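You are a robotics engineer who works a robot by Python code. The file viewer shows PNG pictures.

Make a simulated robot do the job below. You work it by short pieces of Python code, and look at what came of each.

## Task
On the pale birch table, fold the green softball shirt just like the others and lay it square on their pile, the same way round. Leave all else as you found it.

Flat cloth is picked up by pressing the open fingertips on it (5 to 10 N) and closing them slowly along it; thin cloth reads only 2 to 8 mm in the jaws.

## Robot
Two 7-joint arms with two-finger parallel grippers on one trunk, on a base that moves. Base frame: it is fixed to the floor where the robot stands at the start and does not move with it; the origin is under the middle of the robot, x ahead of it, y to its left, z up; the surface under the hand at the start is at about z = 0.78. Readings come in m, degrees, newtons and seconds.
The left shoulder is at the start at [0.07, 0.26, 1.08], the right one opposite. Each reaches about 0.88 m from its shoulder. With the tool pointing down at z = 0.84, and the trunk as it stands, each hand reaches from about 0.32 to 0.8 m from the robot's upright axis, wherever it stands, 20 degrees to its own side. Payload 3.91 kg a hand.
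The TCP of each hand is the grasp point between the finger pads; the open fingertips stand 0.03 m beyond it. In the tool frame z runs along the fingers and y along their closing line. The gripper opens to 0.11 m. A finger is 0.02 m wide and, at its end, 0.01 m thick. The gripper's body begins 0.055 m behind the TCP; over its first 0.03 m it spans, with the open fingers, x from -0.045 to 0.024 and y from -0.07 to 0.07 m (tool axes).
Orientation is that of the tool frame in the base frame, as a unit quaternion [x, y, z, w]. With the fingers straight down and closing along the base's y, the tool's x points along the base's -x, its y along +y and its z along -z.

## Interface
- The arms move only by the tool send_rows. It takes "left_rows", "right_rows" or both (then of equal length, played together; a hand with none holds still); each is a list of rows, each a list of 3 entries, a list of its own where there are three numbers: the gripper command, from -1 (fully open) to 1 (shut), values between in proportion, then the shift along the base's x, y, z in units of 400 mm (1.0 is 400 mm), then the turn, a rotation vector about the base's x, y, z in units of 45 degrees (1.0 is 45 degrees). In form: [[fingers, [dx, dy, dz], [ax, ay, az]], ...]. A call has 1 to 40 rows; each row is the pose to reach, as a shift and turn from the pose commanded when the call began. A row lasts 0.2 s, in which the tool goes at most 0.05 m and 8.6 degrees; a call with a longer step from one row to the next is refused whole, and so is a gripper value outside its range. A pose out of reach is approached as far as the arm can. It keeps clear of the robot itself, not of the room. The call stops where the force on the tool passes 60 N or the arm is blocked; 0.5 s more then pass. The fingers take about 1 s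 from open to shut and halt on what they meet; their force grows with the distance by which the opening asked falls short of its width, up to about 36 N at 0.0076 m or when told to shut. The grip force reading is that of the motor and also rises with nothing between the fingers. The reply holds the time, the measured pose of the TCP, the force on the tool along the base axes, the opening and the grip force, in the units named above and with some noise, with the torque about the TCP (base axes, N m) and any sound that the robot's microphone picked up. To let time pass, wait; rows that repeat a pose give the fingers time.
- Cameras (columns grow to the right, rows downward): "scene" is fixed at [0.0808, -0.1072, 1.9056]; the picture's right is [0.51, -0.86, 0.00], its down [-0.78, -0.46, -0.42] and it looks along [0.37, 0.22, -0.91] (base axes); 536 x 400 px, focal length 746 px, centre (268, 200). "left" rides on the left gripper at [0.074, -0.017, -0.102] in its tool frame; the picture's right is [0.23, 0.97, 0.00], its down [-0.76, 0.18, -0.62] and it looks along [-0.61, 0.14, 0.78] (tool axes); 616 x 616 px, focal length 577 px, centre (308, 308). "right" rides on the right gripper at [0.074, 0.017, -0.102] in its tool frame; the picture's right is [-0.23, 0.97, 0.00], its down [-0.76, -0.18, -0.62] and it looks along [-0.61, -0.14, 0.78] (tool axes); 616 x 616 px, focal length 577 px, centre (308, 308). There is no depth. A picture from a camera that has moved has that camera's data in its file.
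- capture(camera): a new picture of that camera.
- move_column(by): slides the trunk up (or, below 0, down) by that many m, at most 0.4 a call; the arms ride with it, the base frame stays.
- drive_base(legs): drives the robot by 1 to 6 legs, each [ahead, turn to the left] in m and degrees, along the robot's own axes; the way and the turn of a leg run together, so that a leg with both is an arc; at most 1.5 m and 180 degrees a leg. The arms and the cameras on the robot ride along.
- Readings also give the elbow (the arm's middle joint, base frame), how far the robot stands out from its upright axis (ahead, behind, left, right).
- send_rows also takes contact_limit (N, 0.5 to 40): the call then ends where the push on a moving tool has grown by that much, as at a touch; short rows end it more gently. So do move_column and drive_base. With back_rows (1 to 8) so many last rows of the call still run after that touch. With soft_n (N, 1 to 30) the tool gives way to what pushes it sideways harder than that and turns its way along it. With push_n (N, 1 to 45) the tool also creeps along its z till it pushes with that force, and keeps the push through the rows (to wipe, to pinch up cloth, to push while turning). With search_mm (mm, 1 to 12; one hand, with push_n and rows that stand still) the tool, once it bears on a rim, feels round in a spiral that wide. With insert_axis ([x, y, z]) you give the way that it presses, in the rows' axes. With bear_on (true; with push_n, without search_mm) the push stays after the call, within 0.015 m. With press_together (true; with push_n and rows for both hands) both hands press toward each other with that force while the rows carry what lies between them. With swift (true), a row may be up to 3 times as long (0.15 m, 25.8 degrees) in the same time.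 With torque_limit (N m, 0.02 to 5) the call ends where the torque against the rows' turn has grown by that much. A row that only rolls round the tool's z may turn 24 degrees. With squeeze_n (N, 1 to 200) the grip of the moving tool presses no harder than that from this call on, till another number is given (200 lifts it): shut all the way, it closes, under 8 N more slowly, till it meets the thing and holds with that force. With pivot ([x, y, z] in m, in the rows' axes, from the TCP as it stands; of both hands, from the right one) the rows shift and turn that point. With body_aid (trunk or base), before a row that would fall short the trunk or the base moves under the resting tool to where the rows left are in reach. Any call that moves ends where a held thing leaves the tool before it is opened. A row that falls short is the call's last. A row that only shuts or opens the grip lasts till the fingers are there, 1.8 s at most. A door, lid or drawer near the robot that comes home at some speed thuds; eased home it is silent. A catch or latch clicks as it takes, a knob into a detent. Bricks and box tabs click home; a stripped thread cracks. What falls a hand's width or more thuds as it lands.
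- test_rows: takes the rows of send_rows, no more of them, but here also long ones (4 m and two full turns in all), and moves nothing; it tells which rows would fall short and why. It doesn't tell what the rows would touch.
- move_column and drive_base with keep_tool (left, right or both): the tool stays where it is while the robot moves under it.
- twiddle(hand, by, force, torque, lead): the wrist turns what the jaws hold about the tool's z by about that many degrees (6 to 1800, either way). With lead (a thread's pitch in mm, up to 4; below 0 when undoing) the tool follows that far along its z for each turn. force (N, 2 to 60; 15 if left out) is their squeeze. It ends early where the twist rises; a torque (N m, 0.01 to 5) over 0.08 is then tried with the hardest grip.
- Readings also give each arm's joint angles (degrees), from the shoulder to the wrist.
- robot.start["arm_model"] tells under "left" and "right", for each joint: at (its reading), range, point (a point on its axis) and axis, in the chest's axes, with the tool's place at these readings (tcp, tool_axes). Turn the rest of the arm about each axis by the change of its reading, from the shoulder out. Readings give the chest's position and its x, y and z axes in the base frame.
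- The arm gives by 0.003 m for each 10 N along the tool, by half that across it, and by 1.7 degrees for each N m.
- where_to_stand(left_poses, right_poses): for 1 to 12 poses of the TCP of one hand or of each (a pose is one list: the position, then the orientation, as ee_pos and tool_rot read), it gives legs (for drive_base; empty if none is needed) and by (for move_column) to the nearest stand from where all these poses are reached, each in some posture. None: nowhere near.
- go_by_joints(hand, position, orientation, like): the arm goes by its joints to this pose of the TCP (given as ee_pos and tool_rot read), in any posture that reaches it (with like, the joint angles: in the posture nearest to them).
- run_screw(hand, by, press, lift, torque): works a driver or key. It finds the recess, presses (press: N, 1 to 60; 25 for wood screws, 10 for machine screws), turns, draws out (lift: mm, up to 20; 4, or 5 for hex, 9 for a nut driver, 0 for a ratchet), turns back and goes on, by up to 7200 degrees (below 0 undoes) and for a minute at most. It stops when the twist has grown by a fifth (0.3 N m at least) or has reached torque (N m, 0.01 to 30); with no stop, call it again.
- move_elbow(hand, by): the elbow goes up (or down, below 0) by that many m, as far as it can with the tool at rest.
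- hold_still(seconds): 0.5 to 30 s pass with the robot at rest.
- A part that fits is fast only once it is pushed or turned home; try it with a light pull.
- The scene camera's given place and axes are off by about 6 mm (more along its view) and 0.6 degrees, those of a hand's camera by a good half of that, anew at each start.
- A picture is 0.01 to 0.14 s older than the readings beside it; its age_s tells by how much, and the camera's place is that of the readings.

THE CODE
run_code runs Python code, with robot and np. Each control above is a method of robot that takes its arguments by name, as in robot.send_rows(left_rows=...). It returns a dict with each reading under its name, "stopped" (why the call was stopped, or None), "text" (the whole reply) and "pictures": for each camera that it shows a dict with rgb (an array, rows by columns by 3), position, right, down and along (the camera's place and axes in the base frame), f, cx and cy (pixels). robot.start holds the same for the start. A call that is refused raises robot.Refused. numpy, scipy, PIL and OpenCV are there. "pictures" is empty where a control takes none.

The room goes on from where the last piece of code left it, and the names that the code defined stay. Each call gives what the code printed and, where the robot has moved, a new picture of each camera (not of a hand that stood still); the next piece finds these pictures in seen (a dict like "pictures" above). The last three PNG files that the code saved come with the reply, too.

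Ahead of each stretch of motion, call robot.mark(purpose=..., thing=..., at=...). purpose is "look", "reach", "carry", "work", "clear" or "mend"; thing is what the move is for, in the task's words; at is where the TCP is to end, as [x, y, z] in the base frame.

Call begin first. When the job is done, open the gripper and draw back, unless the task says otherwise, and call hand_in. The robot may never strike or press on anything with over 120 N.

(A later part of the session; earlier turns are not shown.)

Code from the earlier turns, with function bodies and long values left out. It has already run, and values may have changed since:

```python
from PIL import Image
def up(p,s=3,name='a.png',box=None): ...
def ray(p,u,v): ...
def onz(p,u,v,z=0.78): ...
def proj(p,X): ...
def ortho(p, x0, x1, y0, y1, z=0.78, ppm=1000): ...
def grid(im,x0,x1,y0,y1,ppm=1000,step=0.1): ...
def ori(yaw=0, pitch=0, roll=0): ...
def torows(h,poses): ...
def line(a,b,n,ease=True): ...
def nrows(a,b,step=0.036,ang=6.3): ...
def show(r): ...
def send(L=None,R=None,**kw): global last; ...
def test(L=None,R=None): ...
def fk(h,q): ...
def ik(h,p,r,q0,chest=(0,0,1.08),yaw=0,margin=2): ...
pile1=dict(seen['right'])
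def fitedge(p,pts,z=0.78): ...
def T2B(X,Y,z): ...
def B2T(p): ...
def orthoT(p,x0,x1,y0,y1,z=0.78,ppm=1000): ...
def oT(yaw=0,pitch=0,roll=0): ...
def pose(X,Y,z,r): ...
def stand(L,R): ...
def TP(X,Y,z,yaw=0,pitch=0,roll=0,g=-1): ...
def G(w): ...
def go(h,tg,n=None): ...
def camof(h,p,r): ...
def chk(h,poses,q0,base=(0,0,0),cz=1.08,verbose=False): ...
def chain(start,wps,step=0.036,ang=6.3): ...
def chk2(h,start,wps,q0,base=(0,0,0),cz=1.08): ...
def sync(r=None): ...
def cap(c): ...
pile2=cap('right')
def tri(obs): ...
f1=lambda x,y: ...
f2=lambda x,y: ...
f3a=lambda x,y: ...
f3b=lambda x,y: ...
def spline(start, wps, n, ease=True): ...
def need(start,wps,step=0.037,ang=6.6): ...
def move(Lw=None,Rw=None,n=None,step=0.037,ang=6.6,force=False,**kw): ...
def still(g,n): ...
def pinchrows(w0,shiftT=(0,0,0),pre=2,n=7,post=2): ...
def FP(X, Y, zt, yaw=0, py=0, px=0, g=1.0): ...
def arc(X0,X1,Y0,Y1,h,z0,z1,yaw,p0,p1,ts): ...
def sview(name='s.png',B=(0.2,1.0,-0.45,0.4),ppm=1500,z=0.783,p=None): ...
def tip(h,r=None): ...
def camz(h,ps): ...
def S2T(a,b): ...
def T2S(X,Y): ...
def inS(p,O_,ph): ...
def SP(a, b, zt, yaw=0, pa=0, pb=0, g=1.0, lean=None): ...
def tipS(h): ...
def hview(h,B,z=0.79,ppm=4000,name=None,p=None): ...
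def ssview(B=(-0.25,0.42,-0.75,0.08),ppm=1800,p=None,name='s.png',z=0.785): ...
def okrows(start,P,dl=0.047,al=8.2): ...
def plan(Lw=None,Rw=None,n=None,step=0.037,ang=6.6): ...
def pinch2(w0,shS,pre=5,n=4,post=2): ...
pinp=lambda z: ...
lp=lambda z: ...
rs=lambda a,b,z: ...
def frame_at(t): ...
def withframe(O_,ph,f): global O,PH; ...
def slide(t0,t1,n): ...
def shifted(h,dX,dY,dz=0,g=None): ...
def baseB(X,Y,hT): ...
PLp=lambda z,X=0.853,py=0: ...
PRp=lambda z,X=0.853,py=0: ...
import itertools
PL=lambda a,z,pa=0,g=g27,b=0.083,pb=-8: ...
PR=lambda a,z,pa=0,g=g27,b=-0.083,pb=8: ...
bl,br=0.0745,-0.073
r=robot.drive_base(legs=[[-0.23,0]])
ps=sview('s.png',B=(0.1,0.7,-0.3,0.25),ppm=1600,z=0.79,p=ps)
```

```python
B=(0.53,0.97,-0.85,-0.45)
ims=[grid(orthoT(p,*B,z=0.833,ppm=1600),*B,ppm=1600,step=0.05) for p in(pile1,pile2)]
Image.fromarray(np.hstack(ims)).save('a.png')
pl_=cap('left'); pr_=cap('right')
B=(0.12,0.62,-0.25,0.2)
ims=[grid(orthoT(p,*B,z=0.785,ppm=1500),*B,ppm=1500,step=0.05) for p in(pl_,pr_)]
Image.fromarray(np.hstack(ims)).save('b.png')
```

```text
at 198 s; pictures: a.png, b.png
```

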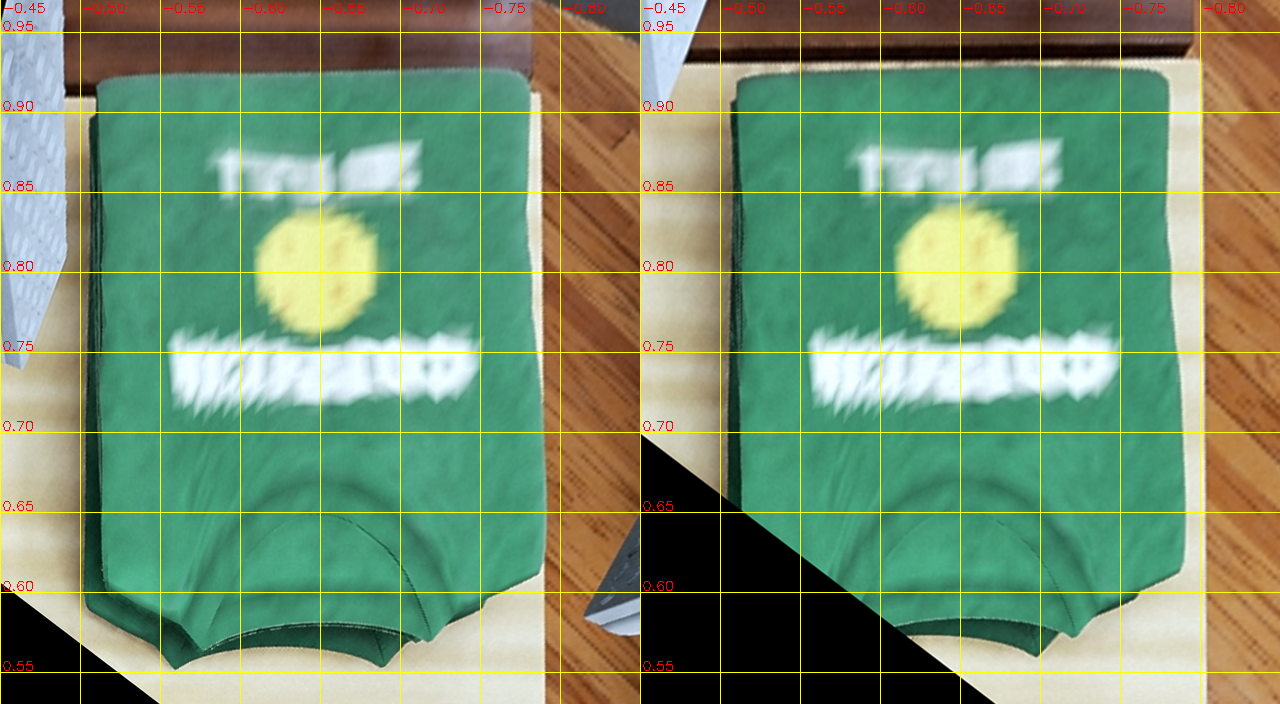

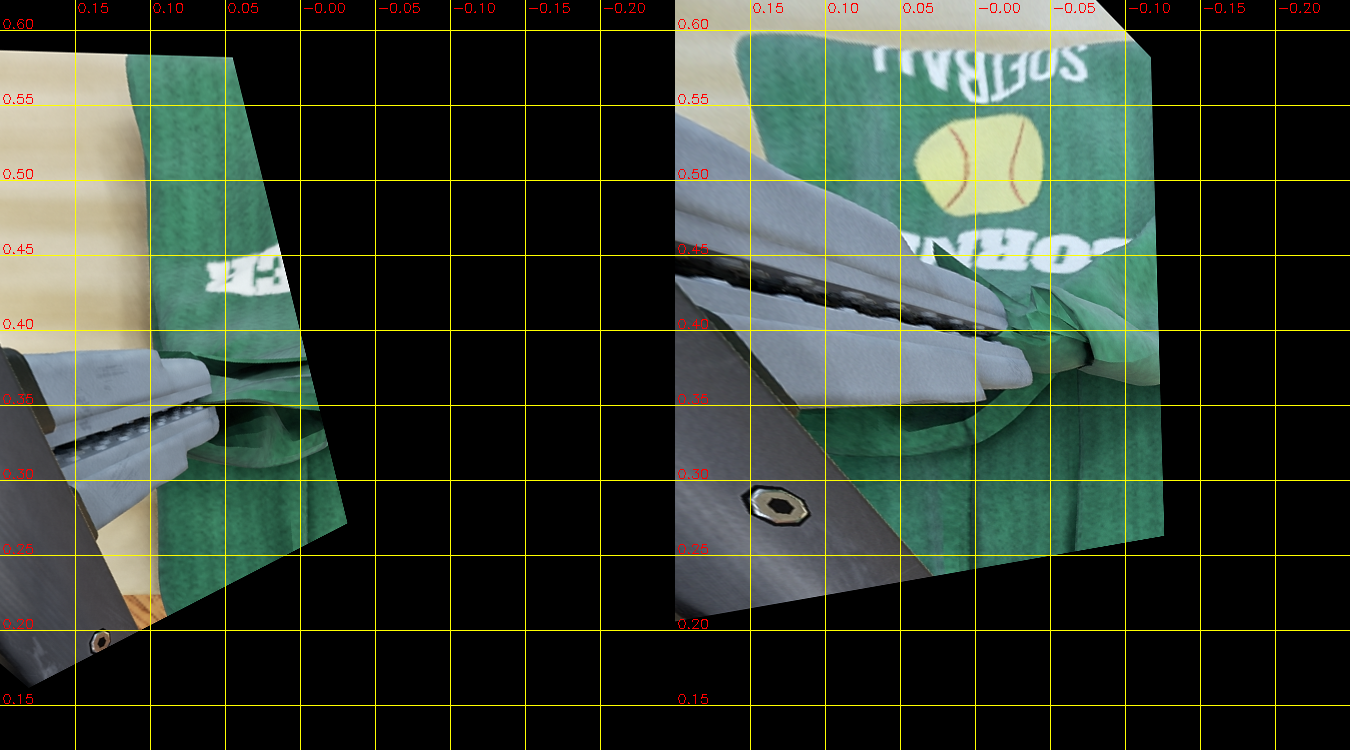

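```python
up(pl_,3,'a.png',box=(170,0,500,330)); up(pr_,3,'b.png',box=(170,0,500,330))
ps=cap('scene'); up(ps,6,'c.png',box=(200,270,390,400))
```

```text
at 198 s; pictures: a.png, b.png, c.png
```

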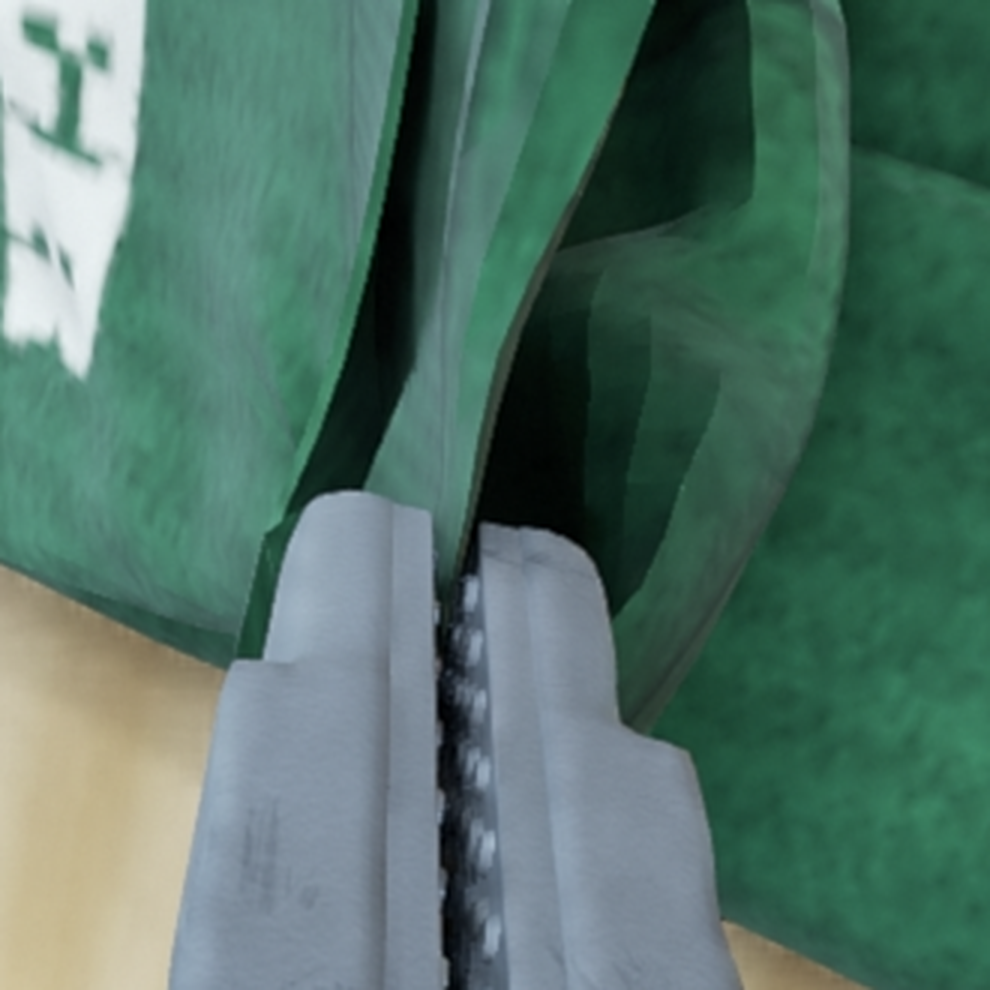

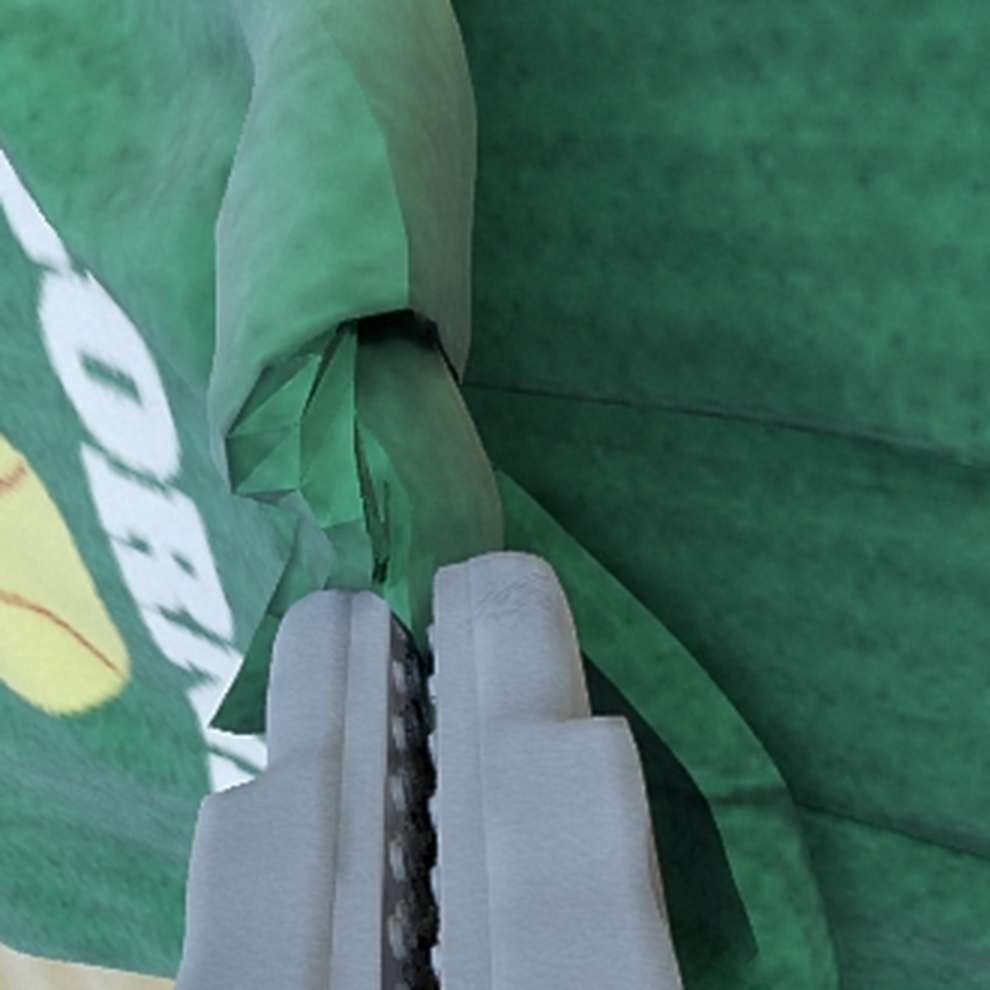

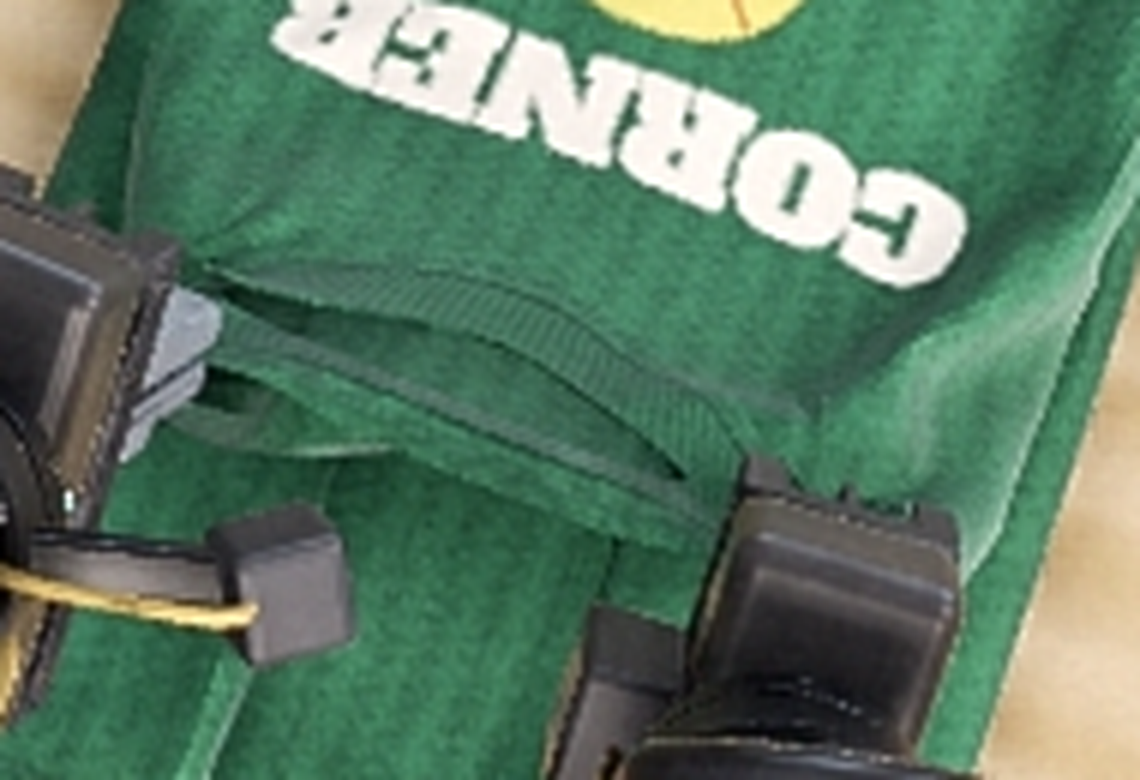

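```python
r=robot.drive_base(legs=[[-0.065,0]]); last=r; show(r); sync()
print(tip('left'),tip('right'))
ps=sview('s.png',B=(0.1,0.7,-0.3,0.25),ppm=1600,z=0.795)
pl_=cap('left'); pr_=cap('right')
B=(0.1,0.56,-0.25,0.2)
ims=[grid(orthoT(p,*B,z=0.78,ppm=1500),*B,ppm=1500,step=0.05) for p in(pl_,pr_)]
Image.fromarray(np.hstack(ims)).save('b.png')
```

```text
left [0.2151 0.0728 0.9045] [ 0.718 -0.626  0.242 -0.186] F [-0.3, -0.7, -0.1] w 0.0022 gf 36.6 J [112.2, 10.6, -119.1, 118.9, -58.8, -27.8, -77.7] elb [0.061, 0.28, 1.253]
right [ 0.2432 -0.0809  0.9051] [ 0.745 -0.592  0.14  -0.272] F [0.8, 0.1, 0.9] w 0.0022 gf 35.8 J [106.1, 15.5, -110.2, 119.8, -68.0, -29.9, 99.8] elb [0.183, -0.345, 1.218]
stopped None t 199.5 base [-0.3025, -0.0927, 10.3] chest [-0.3001, -0.095, 1.125]
[0.2406 0.0362 0.8801] [ 0.2452 -0.1116  0.8807]
at 201 s; pictures: scene, right, left, s.png, b.png
```

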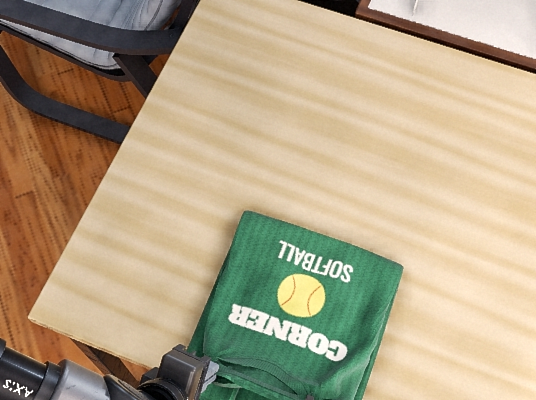

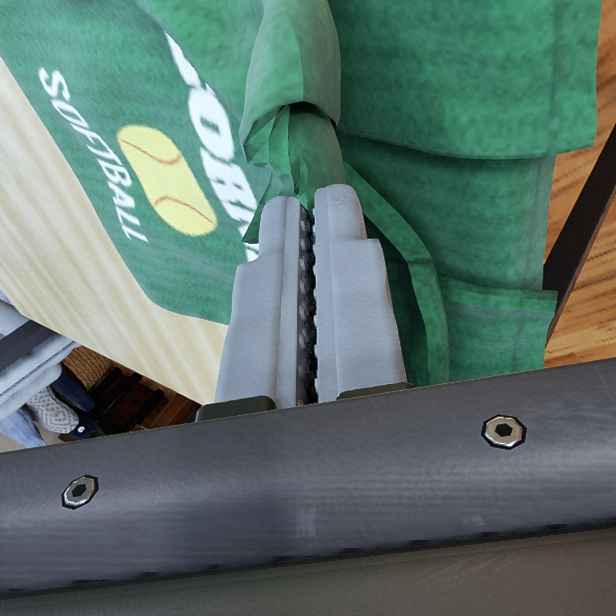

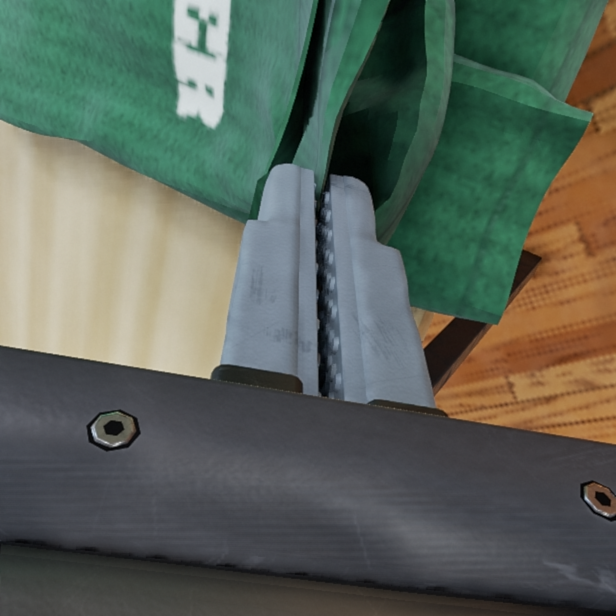

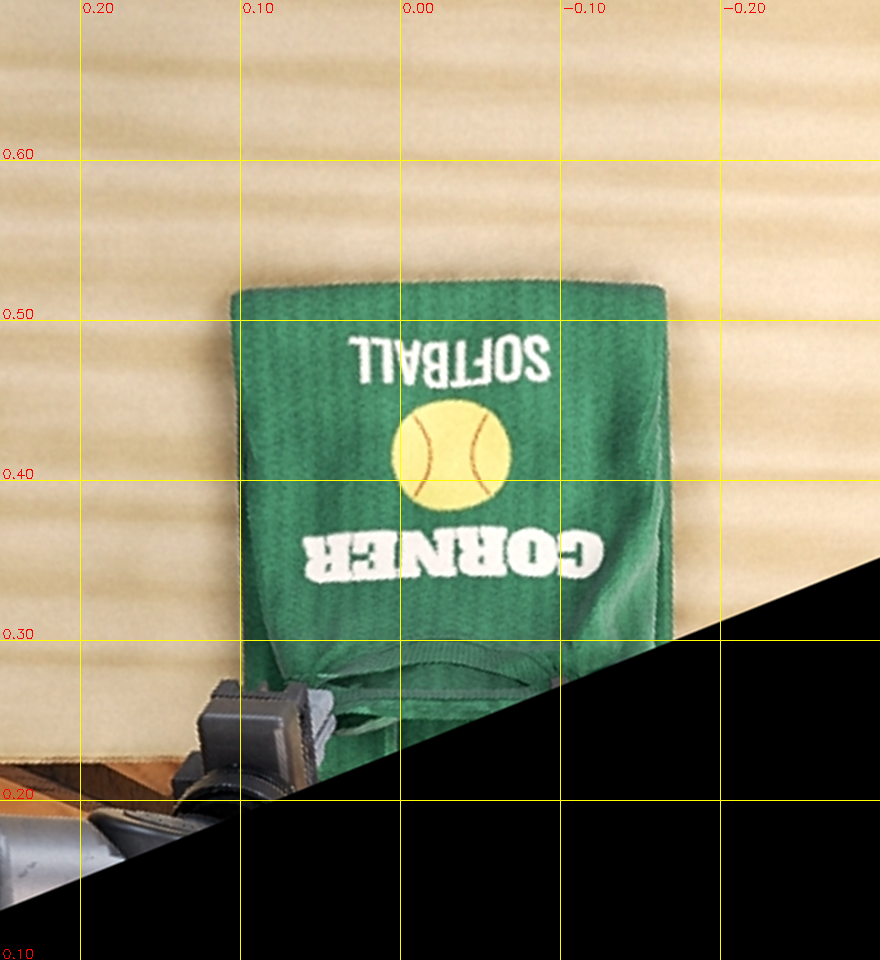

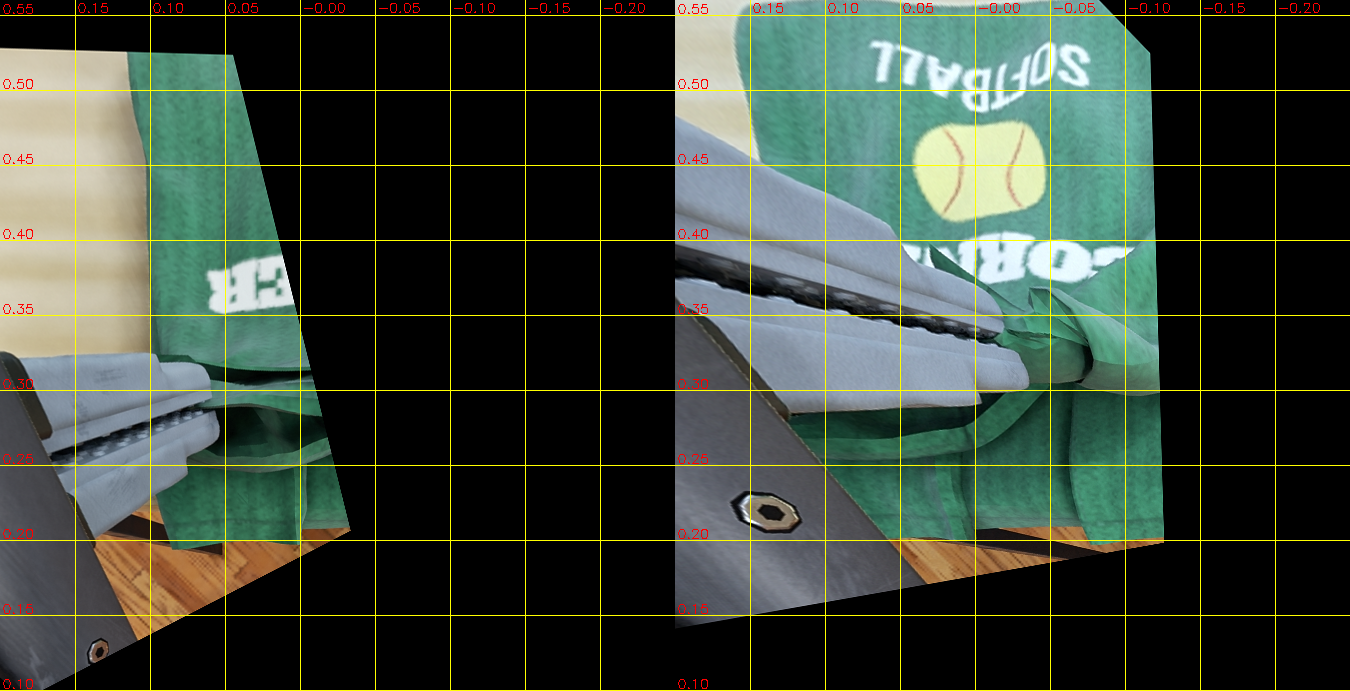

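```python
up(pl_,3,'a.png',box=(380,0,616,360)); up(pr_,3,'b.png',box=(400,0,616,400))
print(tri([(pl_,(592,115)),(pr_,(557,291))]))
print(tri([(pl_,(566,108)),(pr_,(545,290))]))
for z in(0.785,0.775,0.765,0.755): print(z,np.round(B2T(onz(pl_,499,324,z)),4),np.round(B2T(onz(pr_,596,147,z)),4),np.round(B2T(onz(pr_,552,200,z)),4))
```

```text
(array([ 1.991e-01, -1.000e-04,  7.793e-01]), [[-5.1, -2.4], [4.2, 1.1]])
(array([2.06e-01, 6.00e-04, 7.80e-01]), [[0.1, -0.1], [-0.1, -0.1]])
0.785 [0.1928 0.0826 0.785 ] [ 0.1954 -0.08    0.785 ] [ 0.2072 -0.0544  0.785 ]
0.775 [0.1936 0.0872 0.775 ] [ 0.197  -0.0733  0.775 ] [ 0.2095 -0.0462  0.775 ]
0.765 [0.1944 0.0919 0.765 ] [ 0.1987 -0.0665  0.765 ] [ 0.2118 -0.0381  0.765 ]
0.755 [0.1952 0.0965 0.755 ] [ 0.2003 -0.0597  0.755 ] [ 0.214  -0.0299  0.755 ]
at 201 s; pictures: a.png, b.png
```

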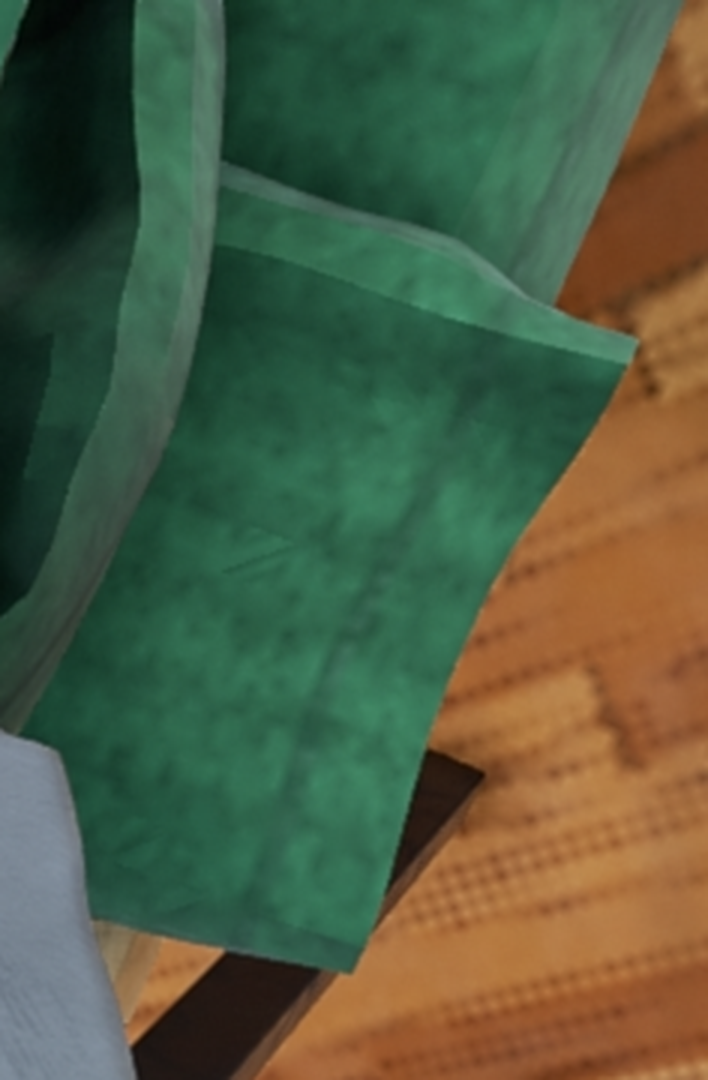

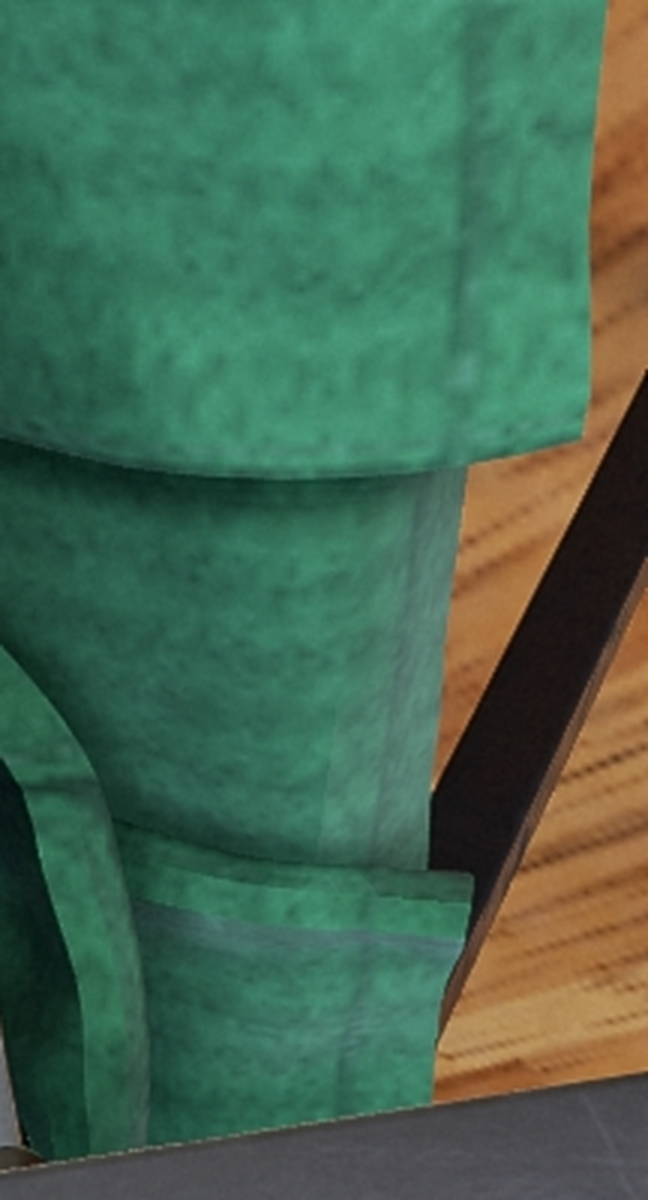

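```python
def aX(X): return (X-0.885)/np.cos(np.radians(1.8))
def ps_(P): return list(P[0])+list(P[1].as_quat())
for lean in (90,105,120):
    L=[ps_(PL(aX(0.19),0.80,75,1,0.0745)),ps_(PL(aX(0.22),0.78,lean,1,0.10,0)),ps_(PL(aX(0.17),0.77,lean,1,0.10,0))]
    R=[ps_(PR(aX(0.19),0.80,75,1,-0.073)),ps_(PR(aX(0.22),0.78,lean,1,-0.10,0)),ps_(PR(aX(0.17),0.77,lean,1,-0.10,0))]
    print(lean,stand(L,R))
for h,P,s in(('left',PL,1),('right',PR,-1)):
    q=last[h+'_joint angles']
    for Xb,cz in itertools.product((-0.44,-0.49,-0.54),(1.125,1.0,0.92)):
        b2=baseB(Xb,-0.05,1.8)
        W=[P(aX(0.243),0.881,35,1,s*0.074),P(aX(0.19),0.80,75,1,s*0.074),P(aX(0.15),0.78,90,1,s*0.1,-s*8),P(aX(0.22),0.78,90,1,s*0.10,-s*8),P(aX(0.22),0.77,110,1,s*0.10,-s*8)]
        o2=chk2(h,W[0],W,q,b2,cz)
        print(h,Xb,cz,[x[0] for x in o2],o2[0][1],o2[-2][1],o2[-1][1])
```

```text
90 ([], 0.0, array([-0.313, -0.046]), 1.7)
105 ([], 0.0, array([-0.313, -0.046]), 1.7)
120 ([], 0.0, array([-0.313, -0.046]), 1.7)
left -0.44 1.125 [0, 0, 0, 4, 5] [108, 9, -122, 90, -47, -15, -102] [78, -7, -145, 82, -82, -97, -44] [65, -10, -145, 55, -82, -113, -42]
left -0.44 1.0 [0, 0, 0, 0, 4] [120, 11, -116, 89, -55, -3, -102] [94, 5, -131, 105, -69, -96, -71] [88, -1, -145, 92, -49, -113, -78]
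left -0.44 0.92 [0, 0, 46, 0, 0] [127, 10, -114, 84, -59, 6, -105] [102, 12, -123, 114, -59, -91, -88] [97, 4, -137, 103, -53, -113, -83]
left -0.49 1.125 [0, 0, 7, 33, 43] [107, 6, -125, 77, -43, -7, -108] [82, -7, -145, 81, -66, -92, -59] [67, -9, -145, 56, -82, -111, -42]
left -0.49 1.0 [0, 0, 0, 9, 5] [118, 6, -121, 75, -50, 4, -109] [100, -4, -145, 96, -57, -85, -67] [84, -6, -144, 74, -78, -107, -49]
left -0.49 0.92 [0, 0, 0, 2, 0] [125, 5, -120, 70, -54, 13, -111] [113, 1, -145, 105, -32, -80, -91] [98, -2, -144, 91, -59, -104, -69]
left -0.54 1.125 [0, 0, 31, 16, 8] [104, 1, -130, 60, -39, 3, -113] [73, 6, -145, 63, 48, -61, -168] [47, -7, -145, 4, 54, -45, -160]
left -0.54 1.0 [0, 0, 0, 13, 46] [115, 1, -124, 58, -48, 12, -116] [91, 10, -145, 85, 41, -68, -165] [66, 0, -145, 35, 61, -54, -170]
left -0.54 0.92 [0, 0, 0, 0, 42] [119, -2, -121, 48, -55, 20, -122] [101, 14, -138, 94, 26, -69, -159] [91, 6, -145, 72, 50, -69, -170]
right -0.44 1.125 [0, 0, 0, 5, 7] [104, 15, -113, 91, -53, -19, 72] [79, -4, -145, 84, -82, -100, 136] [65, -8, -145, 56, -82, -113, 139]
right -0.44 1.0 [0, 0, 0, 0, 8] [115, 16, -107, 90, -63, -7, 73] [92, 8, -129, 105, -81, -98, 119] [89, 1, -145, 93, -52, -113, 106]
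right -0.44 0.92 [0, 0, 18, 0, 0] [122, 14, -104, 84, -67, 1, 70] [109, 11, -136, 116, -44, -90, 90] [100, 4, -145, 106, -43, -112, 95]
right -0.49 1.125 [0, 0, 0, 0, 0] [102, 12, -115, 78, -49, -12, 64] [56, 19, -113, 75, 64, -42, -31] [45, 5, -114, 35, 77, -24, -21]
right -0.49 1.0 [0, 0, 0, 13, 6] [114, 12, -111, 76, -58, -2, 64] [98, -4, -145, 97, -75, -88, 130] [84, -3, -144, 75, -79, -110, 133]
right -0.49 0.92 [0, 0, 0, 7, 2] [121, 10, -110, 70, -62, 7, 62] [113, 2, -145, 107, -45, -81, 102] [94, 2, -138, 89, -77, -108, 124]
right -0.54 1.125 [0, 0, 0, 0, 0] [101, 7, -118, 61, -45, -3, 57] [68, 12, -135, 64, 54, -52, -1] [48, -4, -145, 7, 57, -45, 19]
right -0.54 1.0 [0, 0, 0, 0, 0] [111, 6, -114, 58, -55, 6, 55] [79, 21, -124, 86, 51, -56, -14] [67, 11, -131, 59, 78, -45, -23]
right -0.54 0.92 [0, 0, 1, 0, 0] [118, 3, -116, 50, -58, 16, 53] [98, 20, -136, 95, 35, -66, 10] [81, 12, -141, 73, 82, -56, -25]
at 203 s; pictures: scene
```

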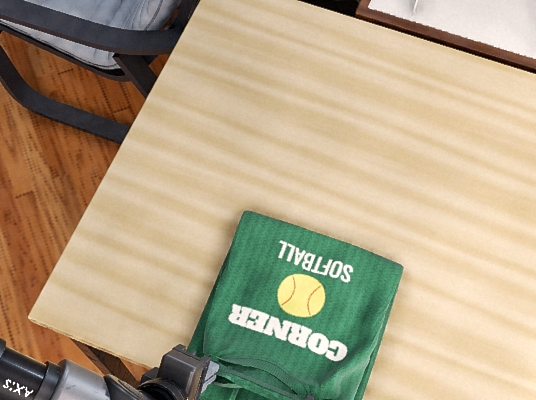

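```python
def seq(P,s,b0,off=0.0,dz=0.0):
    return [P(aX(0.205+off),0.835+dz,55,1,b0),P(aX(0.19+off),0.80+dz,75,1,b0),P(aX(0.15+off),0.78+dz,90,1,s*0.1,-s*8),P(aX(0.22+off),0.78+dz,90,1,s*0.10,-s*8),P(aX(0.22+off),0.77+dz,110,1,s*0.10,-s*8)]
for off,dz in((0,0),(0.06,0),(0.12,0),(0.18,0),(0.06,0.1),(0.12,0.1),(0.18,0.1)):
    L=[PL(aX(0.243+off),0.881+dz,35,1,0.0745)]+seq(PL,1,0.0745,off,dz); R=[PR(aX(0.243+off),0.881+dz,35,1,-0.073)]+seq(PR,-1,-0.073,off,dz)
    print(off,dz,test(L,R)[:700],'\n')
```

```text
0 0 left hand would fall short: row 2, 3, 4, 5, 6 (row 2: the arm would meet the other arm; short by 0.009 m and 2.0 degrees; another posture of the arm reaches the last pose; with body_aid the robot looks for a place from which the rows are in reach)
right hand would fall short: row 3, 4, 5, 6 (row 3: joint 3, 5 at its end (1 is at the shoulder); short by 0.048 m and 19.0 degrees; another posture of the arm reaches the last pose; with body_aid the robot looks for a place from which the rows are in reach) 

0.06 0 left hand would fall short: row 3, 4, 5, 6 (row 3: joint 5 at its end (1 is at the shoulder); short by 0.034 m and 14.0 degrees; another posture of the arm reaches the last pose; with body_aid the robot looks for a place from which the rows are in reach)
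right hand would fall short: row 3, 4, 5, 6 (row 3: joint 3, 5 at its end (1 is at the shoulder); short by 0.029 m and 12.0 degrees; another posture of the arm reaches the last pose; with body_aid the robot looks for a place from which the rows are in reach) 

0.12 0 every row is in reach 

0.18 0 left hand would fall short: row 4, 5, 6 (row 4: joint 3 at its end (1 is at the shoulder); short by 0.053 m and 14.0 degrees; another posture of the arm reaches the last pose; with body_aid the robot looks for a place from which the rows are in reach)
right hand would fall short: row 4 (row 4: joint 3, 5 at its end (1 is at the shoulder); short by 0.024 m and 6.0 degrees; another posture of the arm reaches the last pose; with body_aid the robot looks for a place from which the rows are in reach) 

0.06 0.1 left hand would fall short: row 3, 4, 5, 6 (row 3: the arm would meet the other arm; short by 0.029 m and 12.0 degrees; another posture of the arm reaches the last pose; with body_aid the robot looks for a place from which the rows are in reach)
right hand would fall short: row 3, 4, 5, 6 (row 3: joint 3, 5 at its end (1 is at the shoulder); short by 0.021 m and 9.0 degrees; another posture of the arm reaches the last pose; with body_aid the robot looks for a place from which the rows are in reach) 

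0.12 0.1 left hand would fall short: row 3, 4, 5, 6 (row 3: joint 5 at its end (1 is at the shoulder); short by 0.007 m and 3.0 degrees; another posture of the arm reaches the last pose; with body_aid the robot looks for a place from which the rows are in reach)
right hand would fall short: row 3, 4, 5, 6 (row 3: joint 5 at its end (1 is at the shoulder); short by 0.005 m and 2.0 degrees; another posture of the arm reaches the last pose; with body_aid the robot looks for a place from which the rows are in reach) 

0.18 0.1 left hand would fall short: row 5, 6 (row 5: joint 3 at its end (1 is at the shoulder); short by 0.024 m and 0.0 degrees; another posture of the arm reaches the last pose; with body_aid the robot looks for a place from which the rows are in reach)
right hand would fall short: row 5, 6 (row 5: joint 3 at its end (1 is at the shoulder); short by 0.028 m and 0.0 degrees; another posture of the arm reaches the last pose; with body_aid the robot looks for a place from which the rows are in reach)
at 203 s; pictures: scene
```

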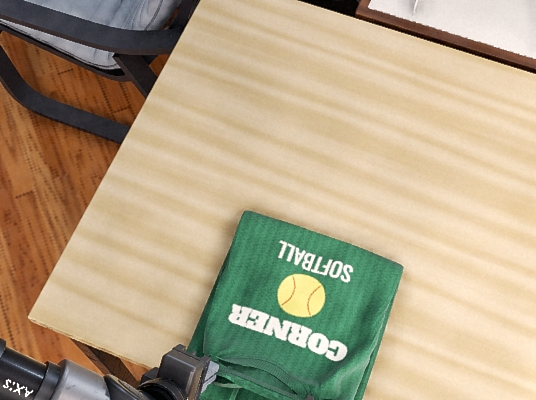

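```python
r=robot.drive_base(legs=[[-0.125,0]],keep_tool='both'); last=r; show(r); sync()
print(tip('left'),tip('right'))
print(test(seq(PL,1,0.0745),seq(PR,-1,-0.073)))
```

```text
left [0.2152 0.0718 0.905 ] [ 0.717 -0.627  0.243 -0.185] F [-0.4, -0.7, -0.1] w 0.0022 gf 35.7 J [107.0, 11.3, -119.1, 91.0, -49.2, -16.2, -103.5] elb [-0.052, 0.263, 1.221]
right [ 0.2431 -0.0819  0.9055] [ 0.745 -0.593  0.142 -0.272] F [0.5, 0.0, 1.1] w 0.0022 gf 35.9 J [102.0, 15.6, -109.7, 91.3, -56.2, -20.3, 71.3] elb [0.066, -0.367, 1.192]
stopped None t 207.0 base [-0.4257, -0.1178, 10.4] chest [-0.4233, -0.1177, 1.1248]
[0.2405 0.035  0.8806] [ 0.245  -0.1127  0.8811]
every row is in reach
at 207 s; pictures: scene
```

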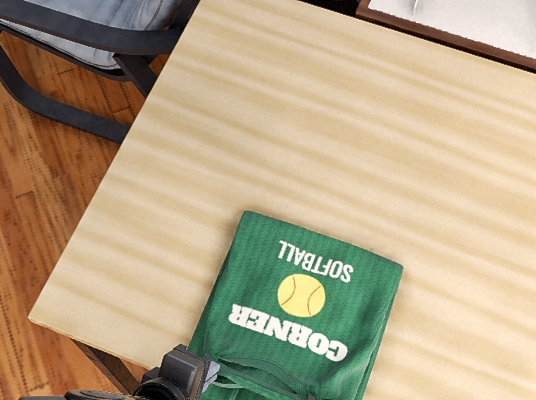

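```python
r=move([PL(aX(0.218),0.86,48,1,bl),PL(aX(0.20),0.828,65,1,bl)],[PR(aX(0.218),0.86,48,1,br),PR(aX(0.20),0.828,65,1,br)],n=7)
print(tip('left'),tip('right'))
ps=sview('s.png',B=(0.1,0.6,-0.25,0.2),ppm=2000,z=0.795)
```

```text
left [0.1628 0.062  0.8408] [ 0.623 -0.567  0.389 -0.374] F [-0.2, -0.2, -0.8] w 0.0022 gf 36.5 J [96.5, 7.2, -130.5, 107.8, -43.7, -70.2, -93.3] elb [-0.034, 0.243, 1.148]
right [ 0.1912 -0.0907  0.8407] [ 0.671 -0.51   0.297 -0.449] F [1.3, -0.6, 1.8] w 0.0022 gf 36.0 J [93.6, 14.1, -127.0, 109.5, -32.9, -71.8, 70.1] elb [0.072, -0.361, 1.13]
stopped None t 211.6 base [-0.4257, -0.1178, 10.4] chest [-0.4234, -0.1174, 1.1252]
[0.1973 0.0336 0.8283] [ 0.2022 -0.1132  0.8281]
at 212 s; pictures: scene, right, left, s.png
```

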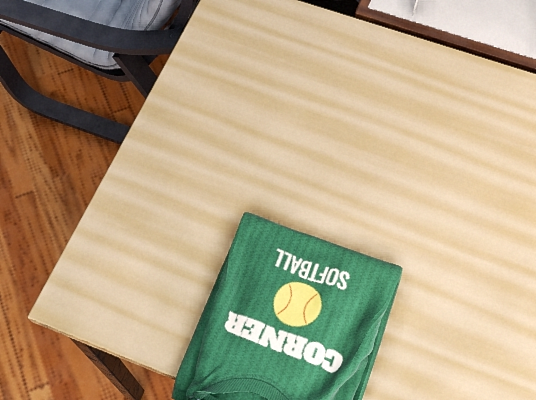

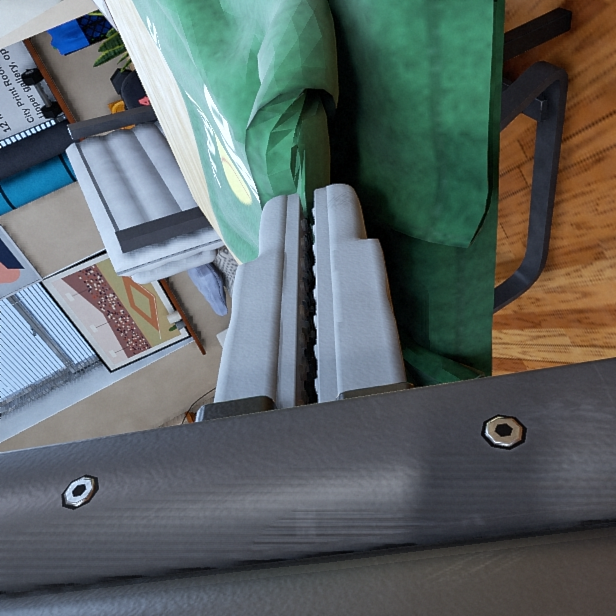

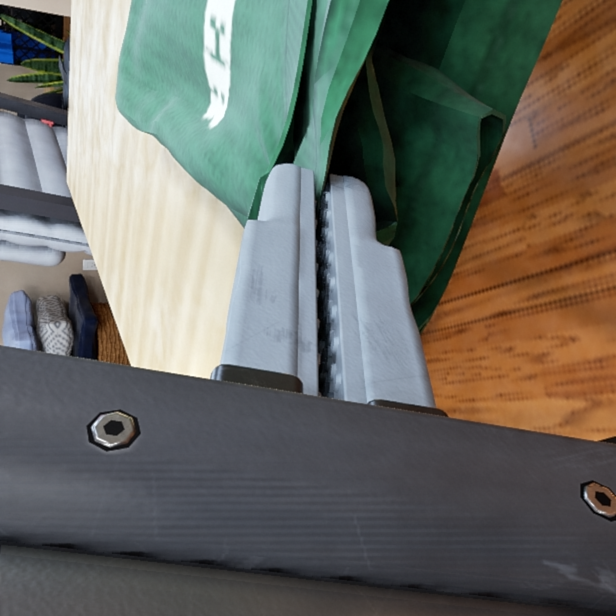

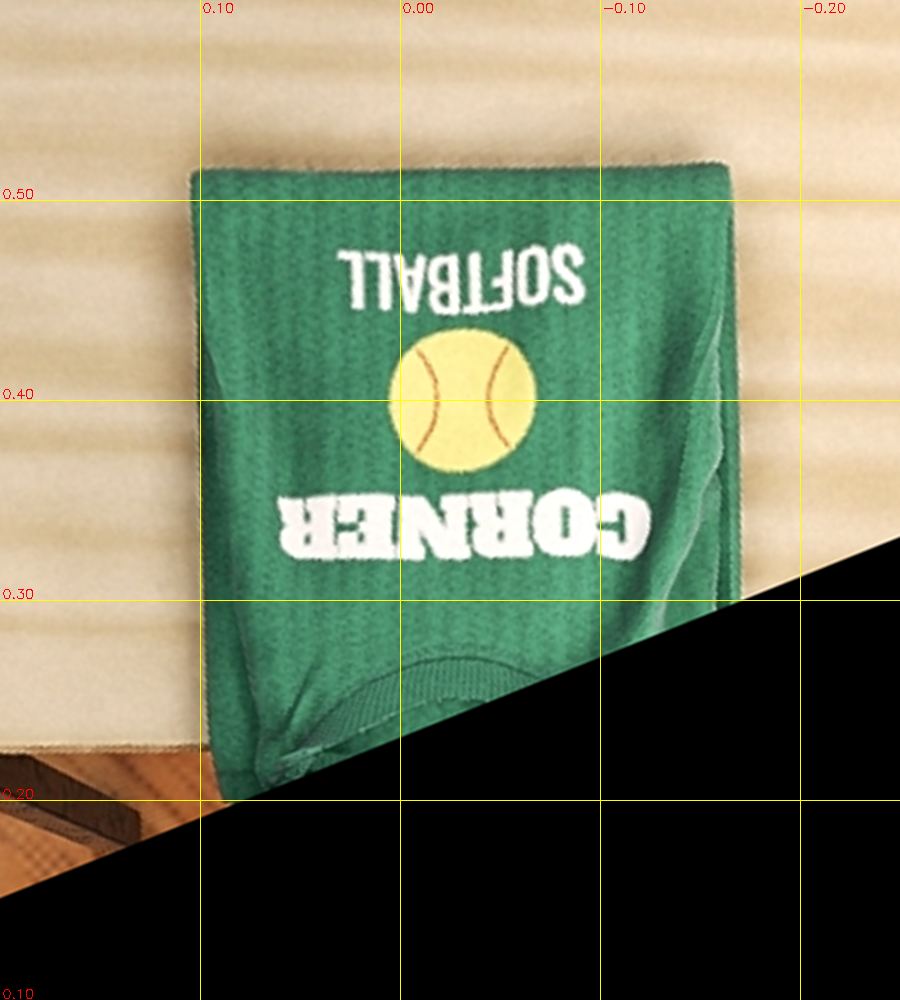

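```python
r=move([PL(aX(0.186),0.803,85,1,bl)],[PR(aX(0.186),0.803,85,1,br)],n=4)
robot.mark(purpose="clear",thing="green softball shirt (collar)",at=T2B(0.11,0.03,0.80).tolist())
g3=G(0.03)
r=move([PL(aX(0.185),0.810,87,g3,bl)],[PR(aX(0.185),0.810,87,g3,br)],n=4)
print(tip('left'),tip('right'))
ps=sview('s.png',B=(0.1,0.6,-0.25,0.2),ppm=2000,z=0.795)
```

```text
left [0.1468 0.0581 0.8059] [ 0.535 -0.506  0.472 -0.485] F [-0.2, -0.2, -0.5] w 0.0022 gf 35.8 J [87.5, -1.0, -142.9, 101.3, -38.4, -96.6, -88.8] elb [-0.027, 0.194, 1.084]
right [ 0.1754 -0.0946  0.8056] [ 0.596 -0.434  0.39  -0.552] F [1.4, -1.0, 1.6] w 0.0022 gf 35.9 J [89.5, -1.4, -147.9, 102.9, -32.3, -96.4, 90.2] elb [0.059, -0.268, 1.096]
stopped None t 214.4 base [-0.4257, -0.1178, 10.4] chest [-0.4234, -0.118, 1.1252]
left [0.1453 0.0588 0.8116] [ 0.525 -0.499  0.48  -0.496] F [-0.8, 0.3, -0.7] w 0.0301 gf 0.0 J [87.3, -0.8, -142.8, 101.6, -38.5, -99.1, -89.1] elb [-0.027, 0.195, 1.082]
right [ 0.1734 -0.0947  0.8119] [ 0.588 -0.427  0.396 -0.56 ] F [1.1, -1.6, 1.5] w 0.0297 gf 0.0 J [87.6, 0.3, -143.1, 102.7, -43.2, -99.2, 95.8] elb [0.06, -0.277, 1.084]
stopped None t 215.9 base [-0.4257, -0.1178, 10.4] chest [-0.4236, -0.1177, 1.1244]
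[0.1822 0.0332 0.8102] [ 0.1868 -0.1143  0.8102]
at 216 s; pictures: scene, right, left, s.png
```

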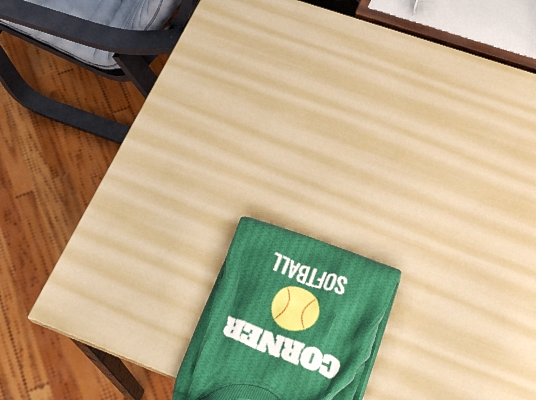

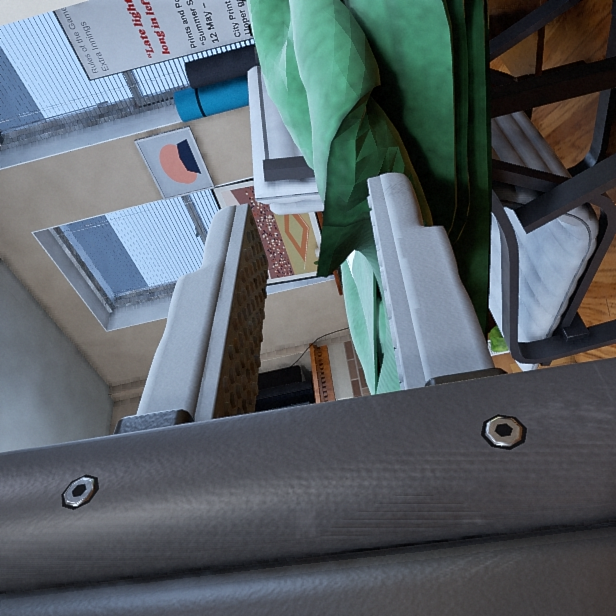

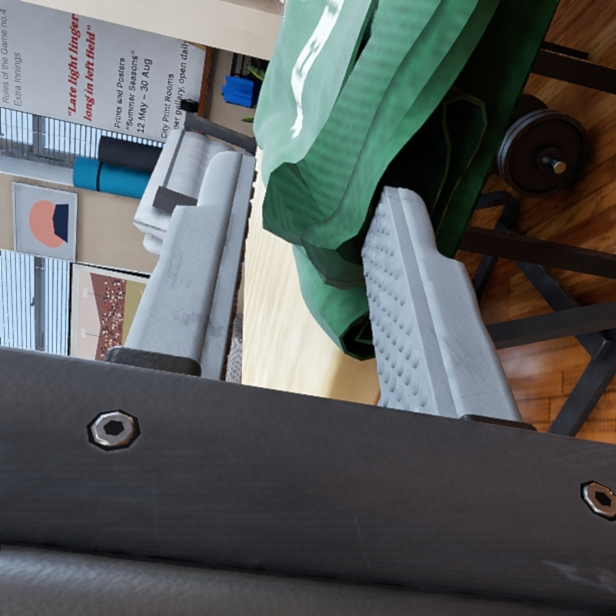

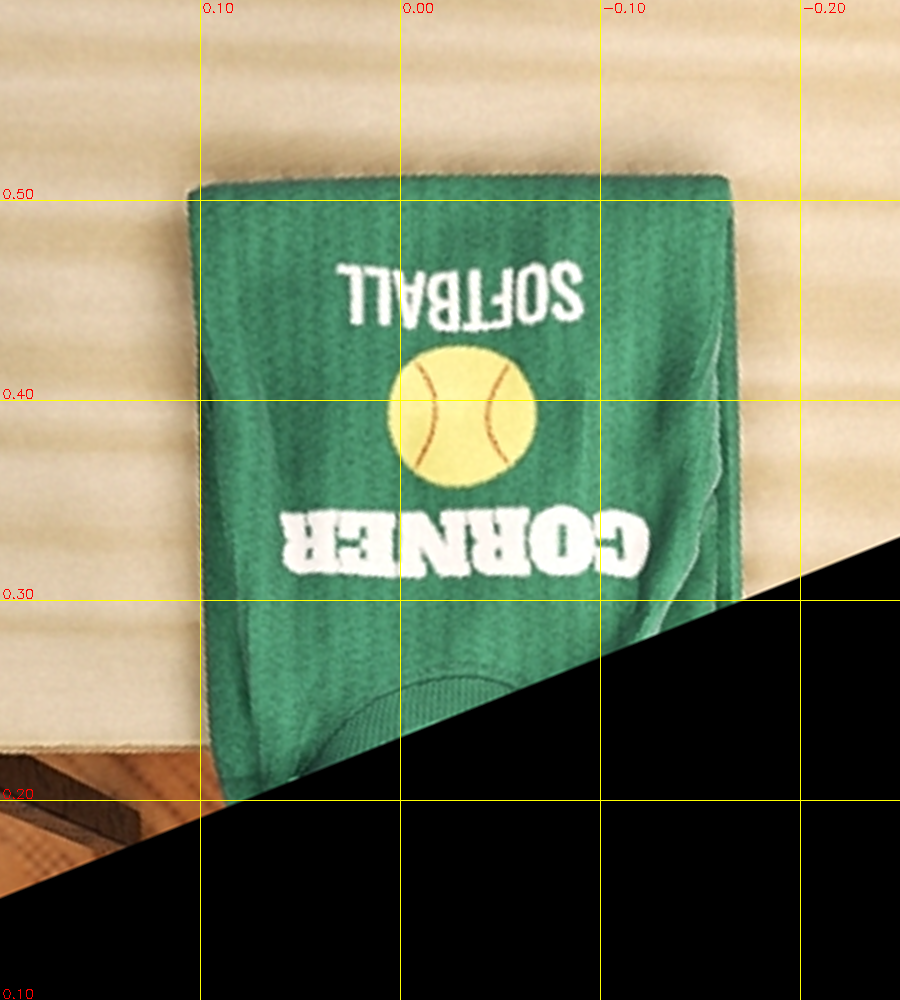

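```python
def aXb(X,b): return (X-0.885+b*np.sin(np.radians(1.8)))/np.cos(np.radians(1.8))
CL=lambda X,z,pa,g,b=0.096:PL(aXb(X,b),z,pa,g,b)
CR=lambda X,z,pa,g,b=-0.098:PR(aXb(X,b),z,pa,g,b)
g95=G(0.095)
robot.mark(purpose="reach",thing="green softball shirt (folded, shoulder end)",at=T2B(0.19,0.055,0.785).tolist())
r=move([CL(0.176,0.80,89,G(0.065),0.078),CL(0.174,0.792,90,g95)],[CR(0.176,0.80,89,G(0.065),-0.077),CR(0.174,0.792,90,g95)],n=6)
print(tip('left'),tip('right'))
def upr(h,name,s=1.6):
    p=cap(h); im=Image.fromarray(p['rgb']).rotate(-90,expand=True); im.resize((int(616*s),)*2,Image.LANCZOS).save(name); return p
pl_=upr('left','a.png'); pr_=upr('right','b.png')
```

```text
left [0.1336 0.0788 0.7925] [ 0.511 -0.488  0.491 -0.509] F [-0.5, 0.4, -0.7] w 0.0955 gf 0.0 J [82.6, 0.2, -143.2, 98.9, -48.9, -104.8, -79.0] elb [-0.033, 0.201, 1.052]
right [ 0.1639 -0.1218  0.7925] [ 0.575 -0.412  0.412 -0.574] F [1.4, -1.4, 1.8] w 0.0955 gf 0.0 J [82.3, 2.4, -143.4, 101.0, -51.6, -106.9, 103.1] elb [0.058, -0.291, 1.05]
stopped None t 218.0 base [-0.4257, -0.1178, 10.4] chest [-0.4237, -0.1177, 1.1249]
[0.1737 0.0547 0.7925] [ 0.1734 -0.1397  0.7925]
at 219 s; pictures: scene, right, left, a.png, b.png
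```

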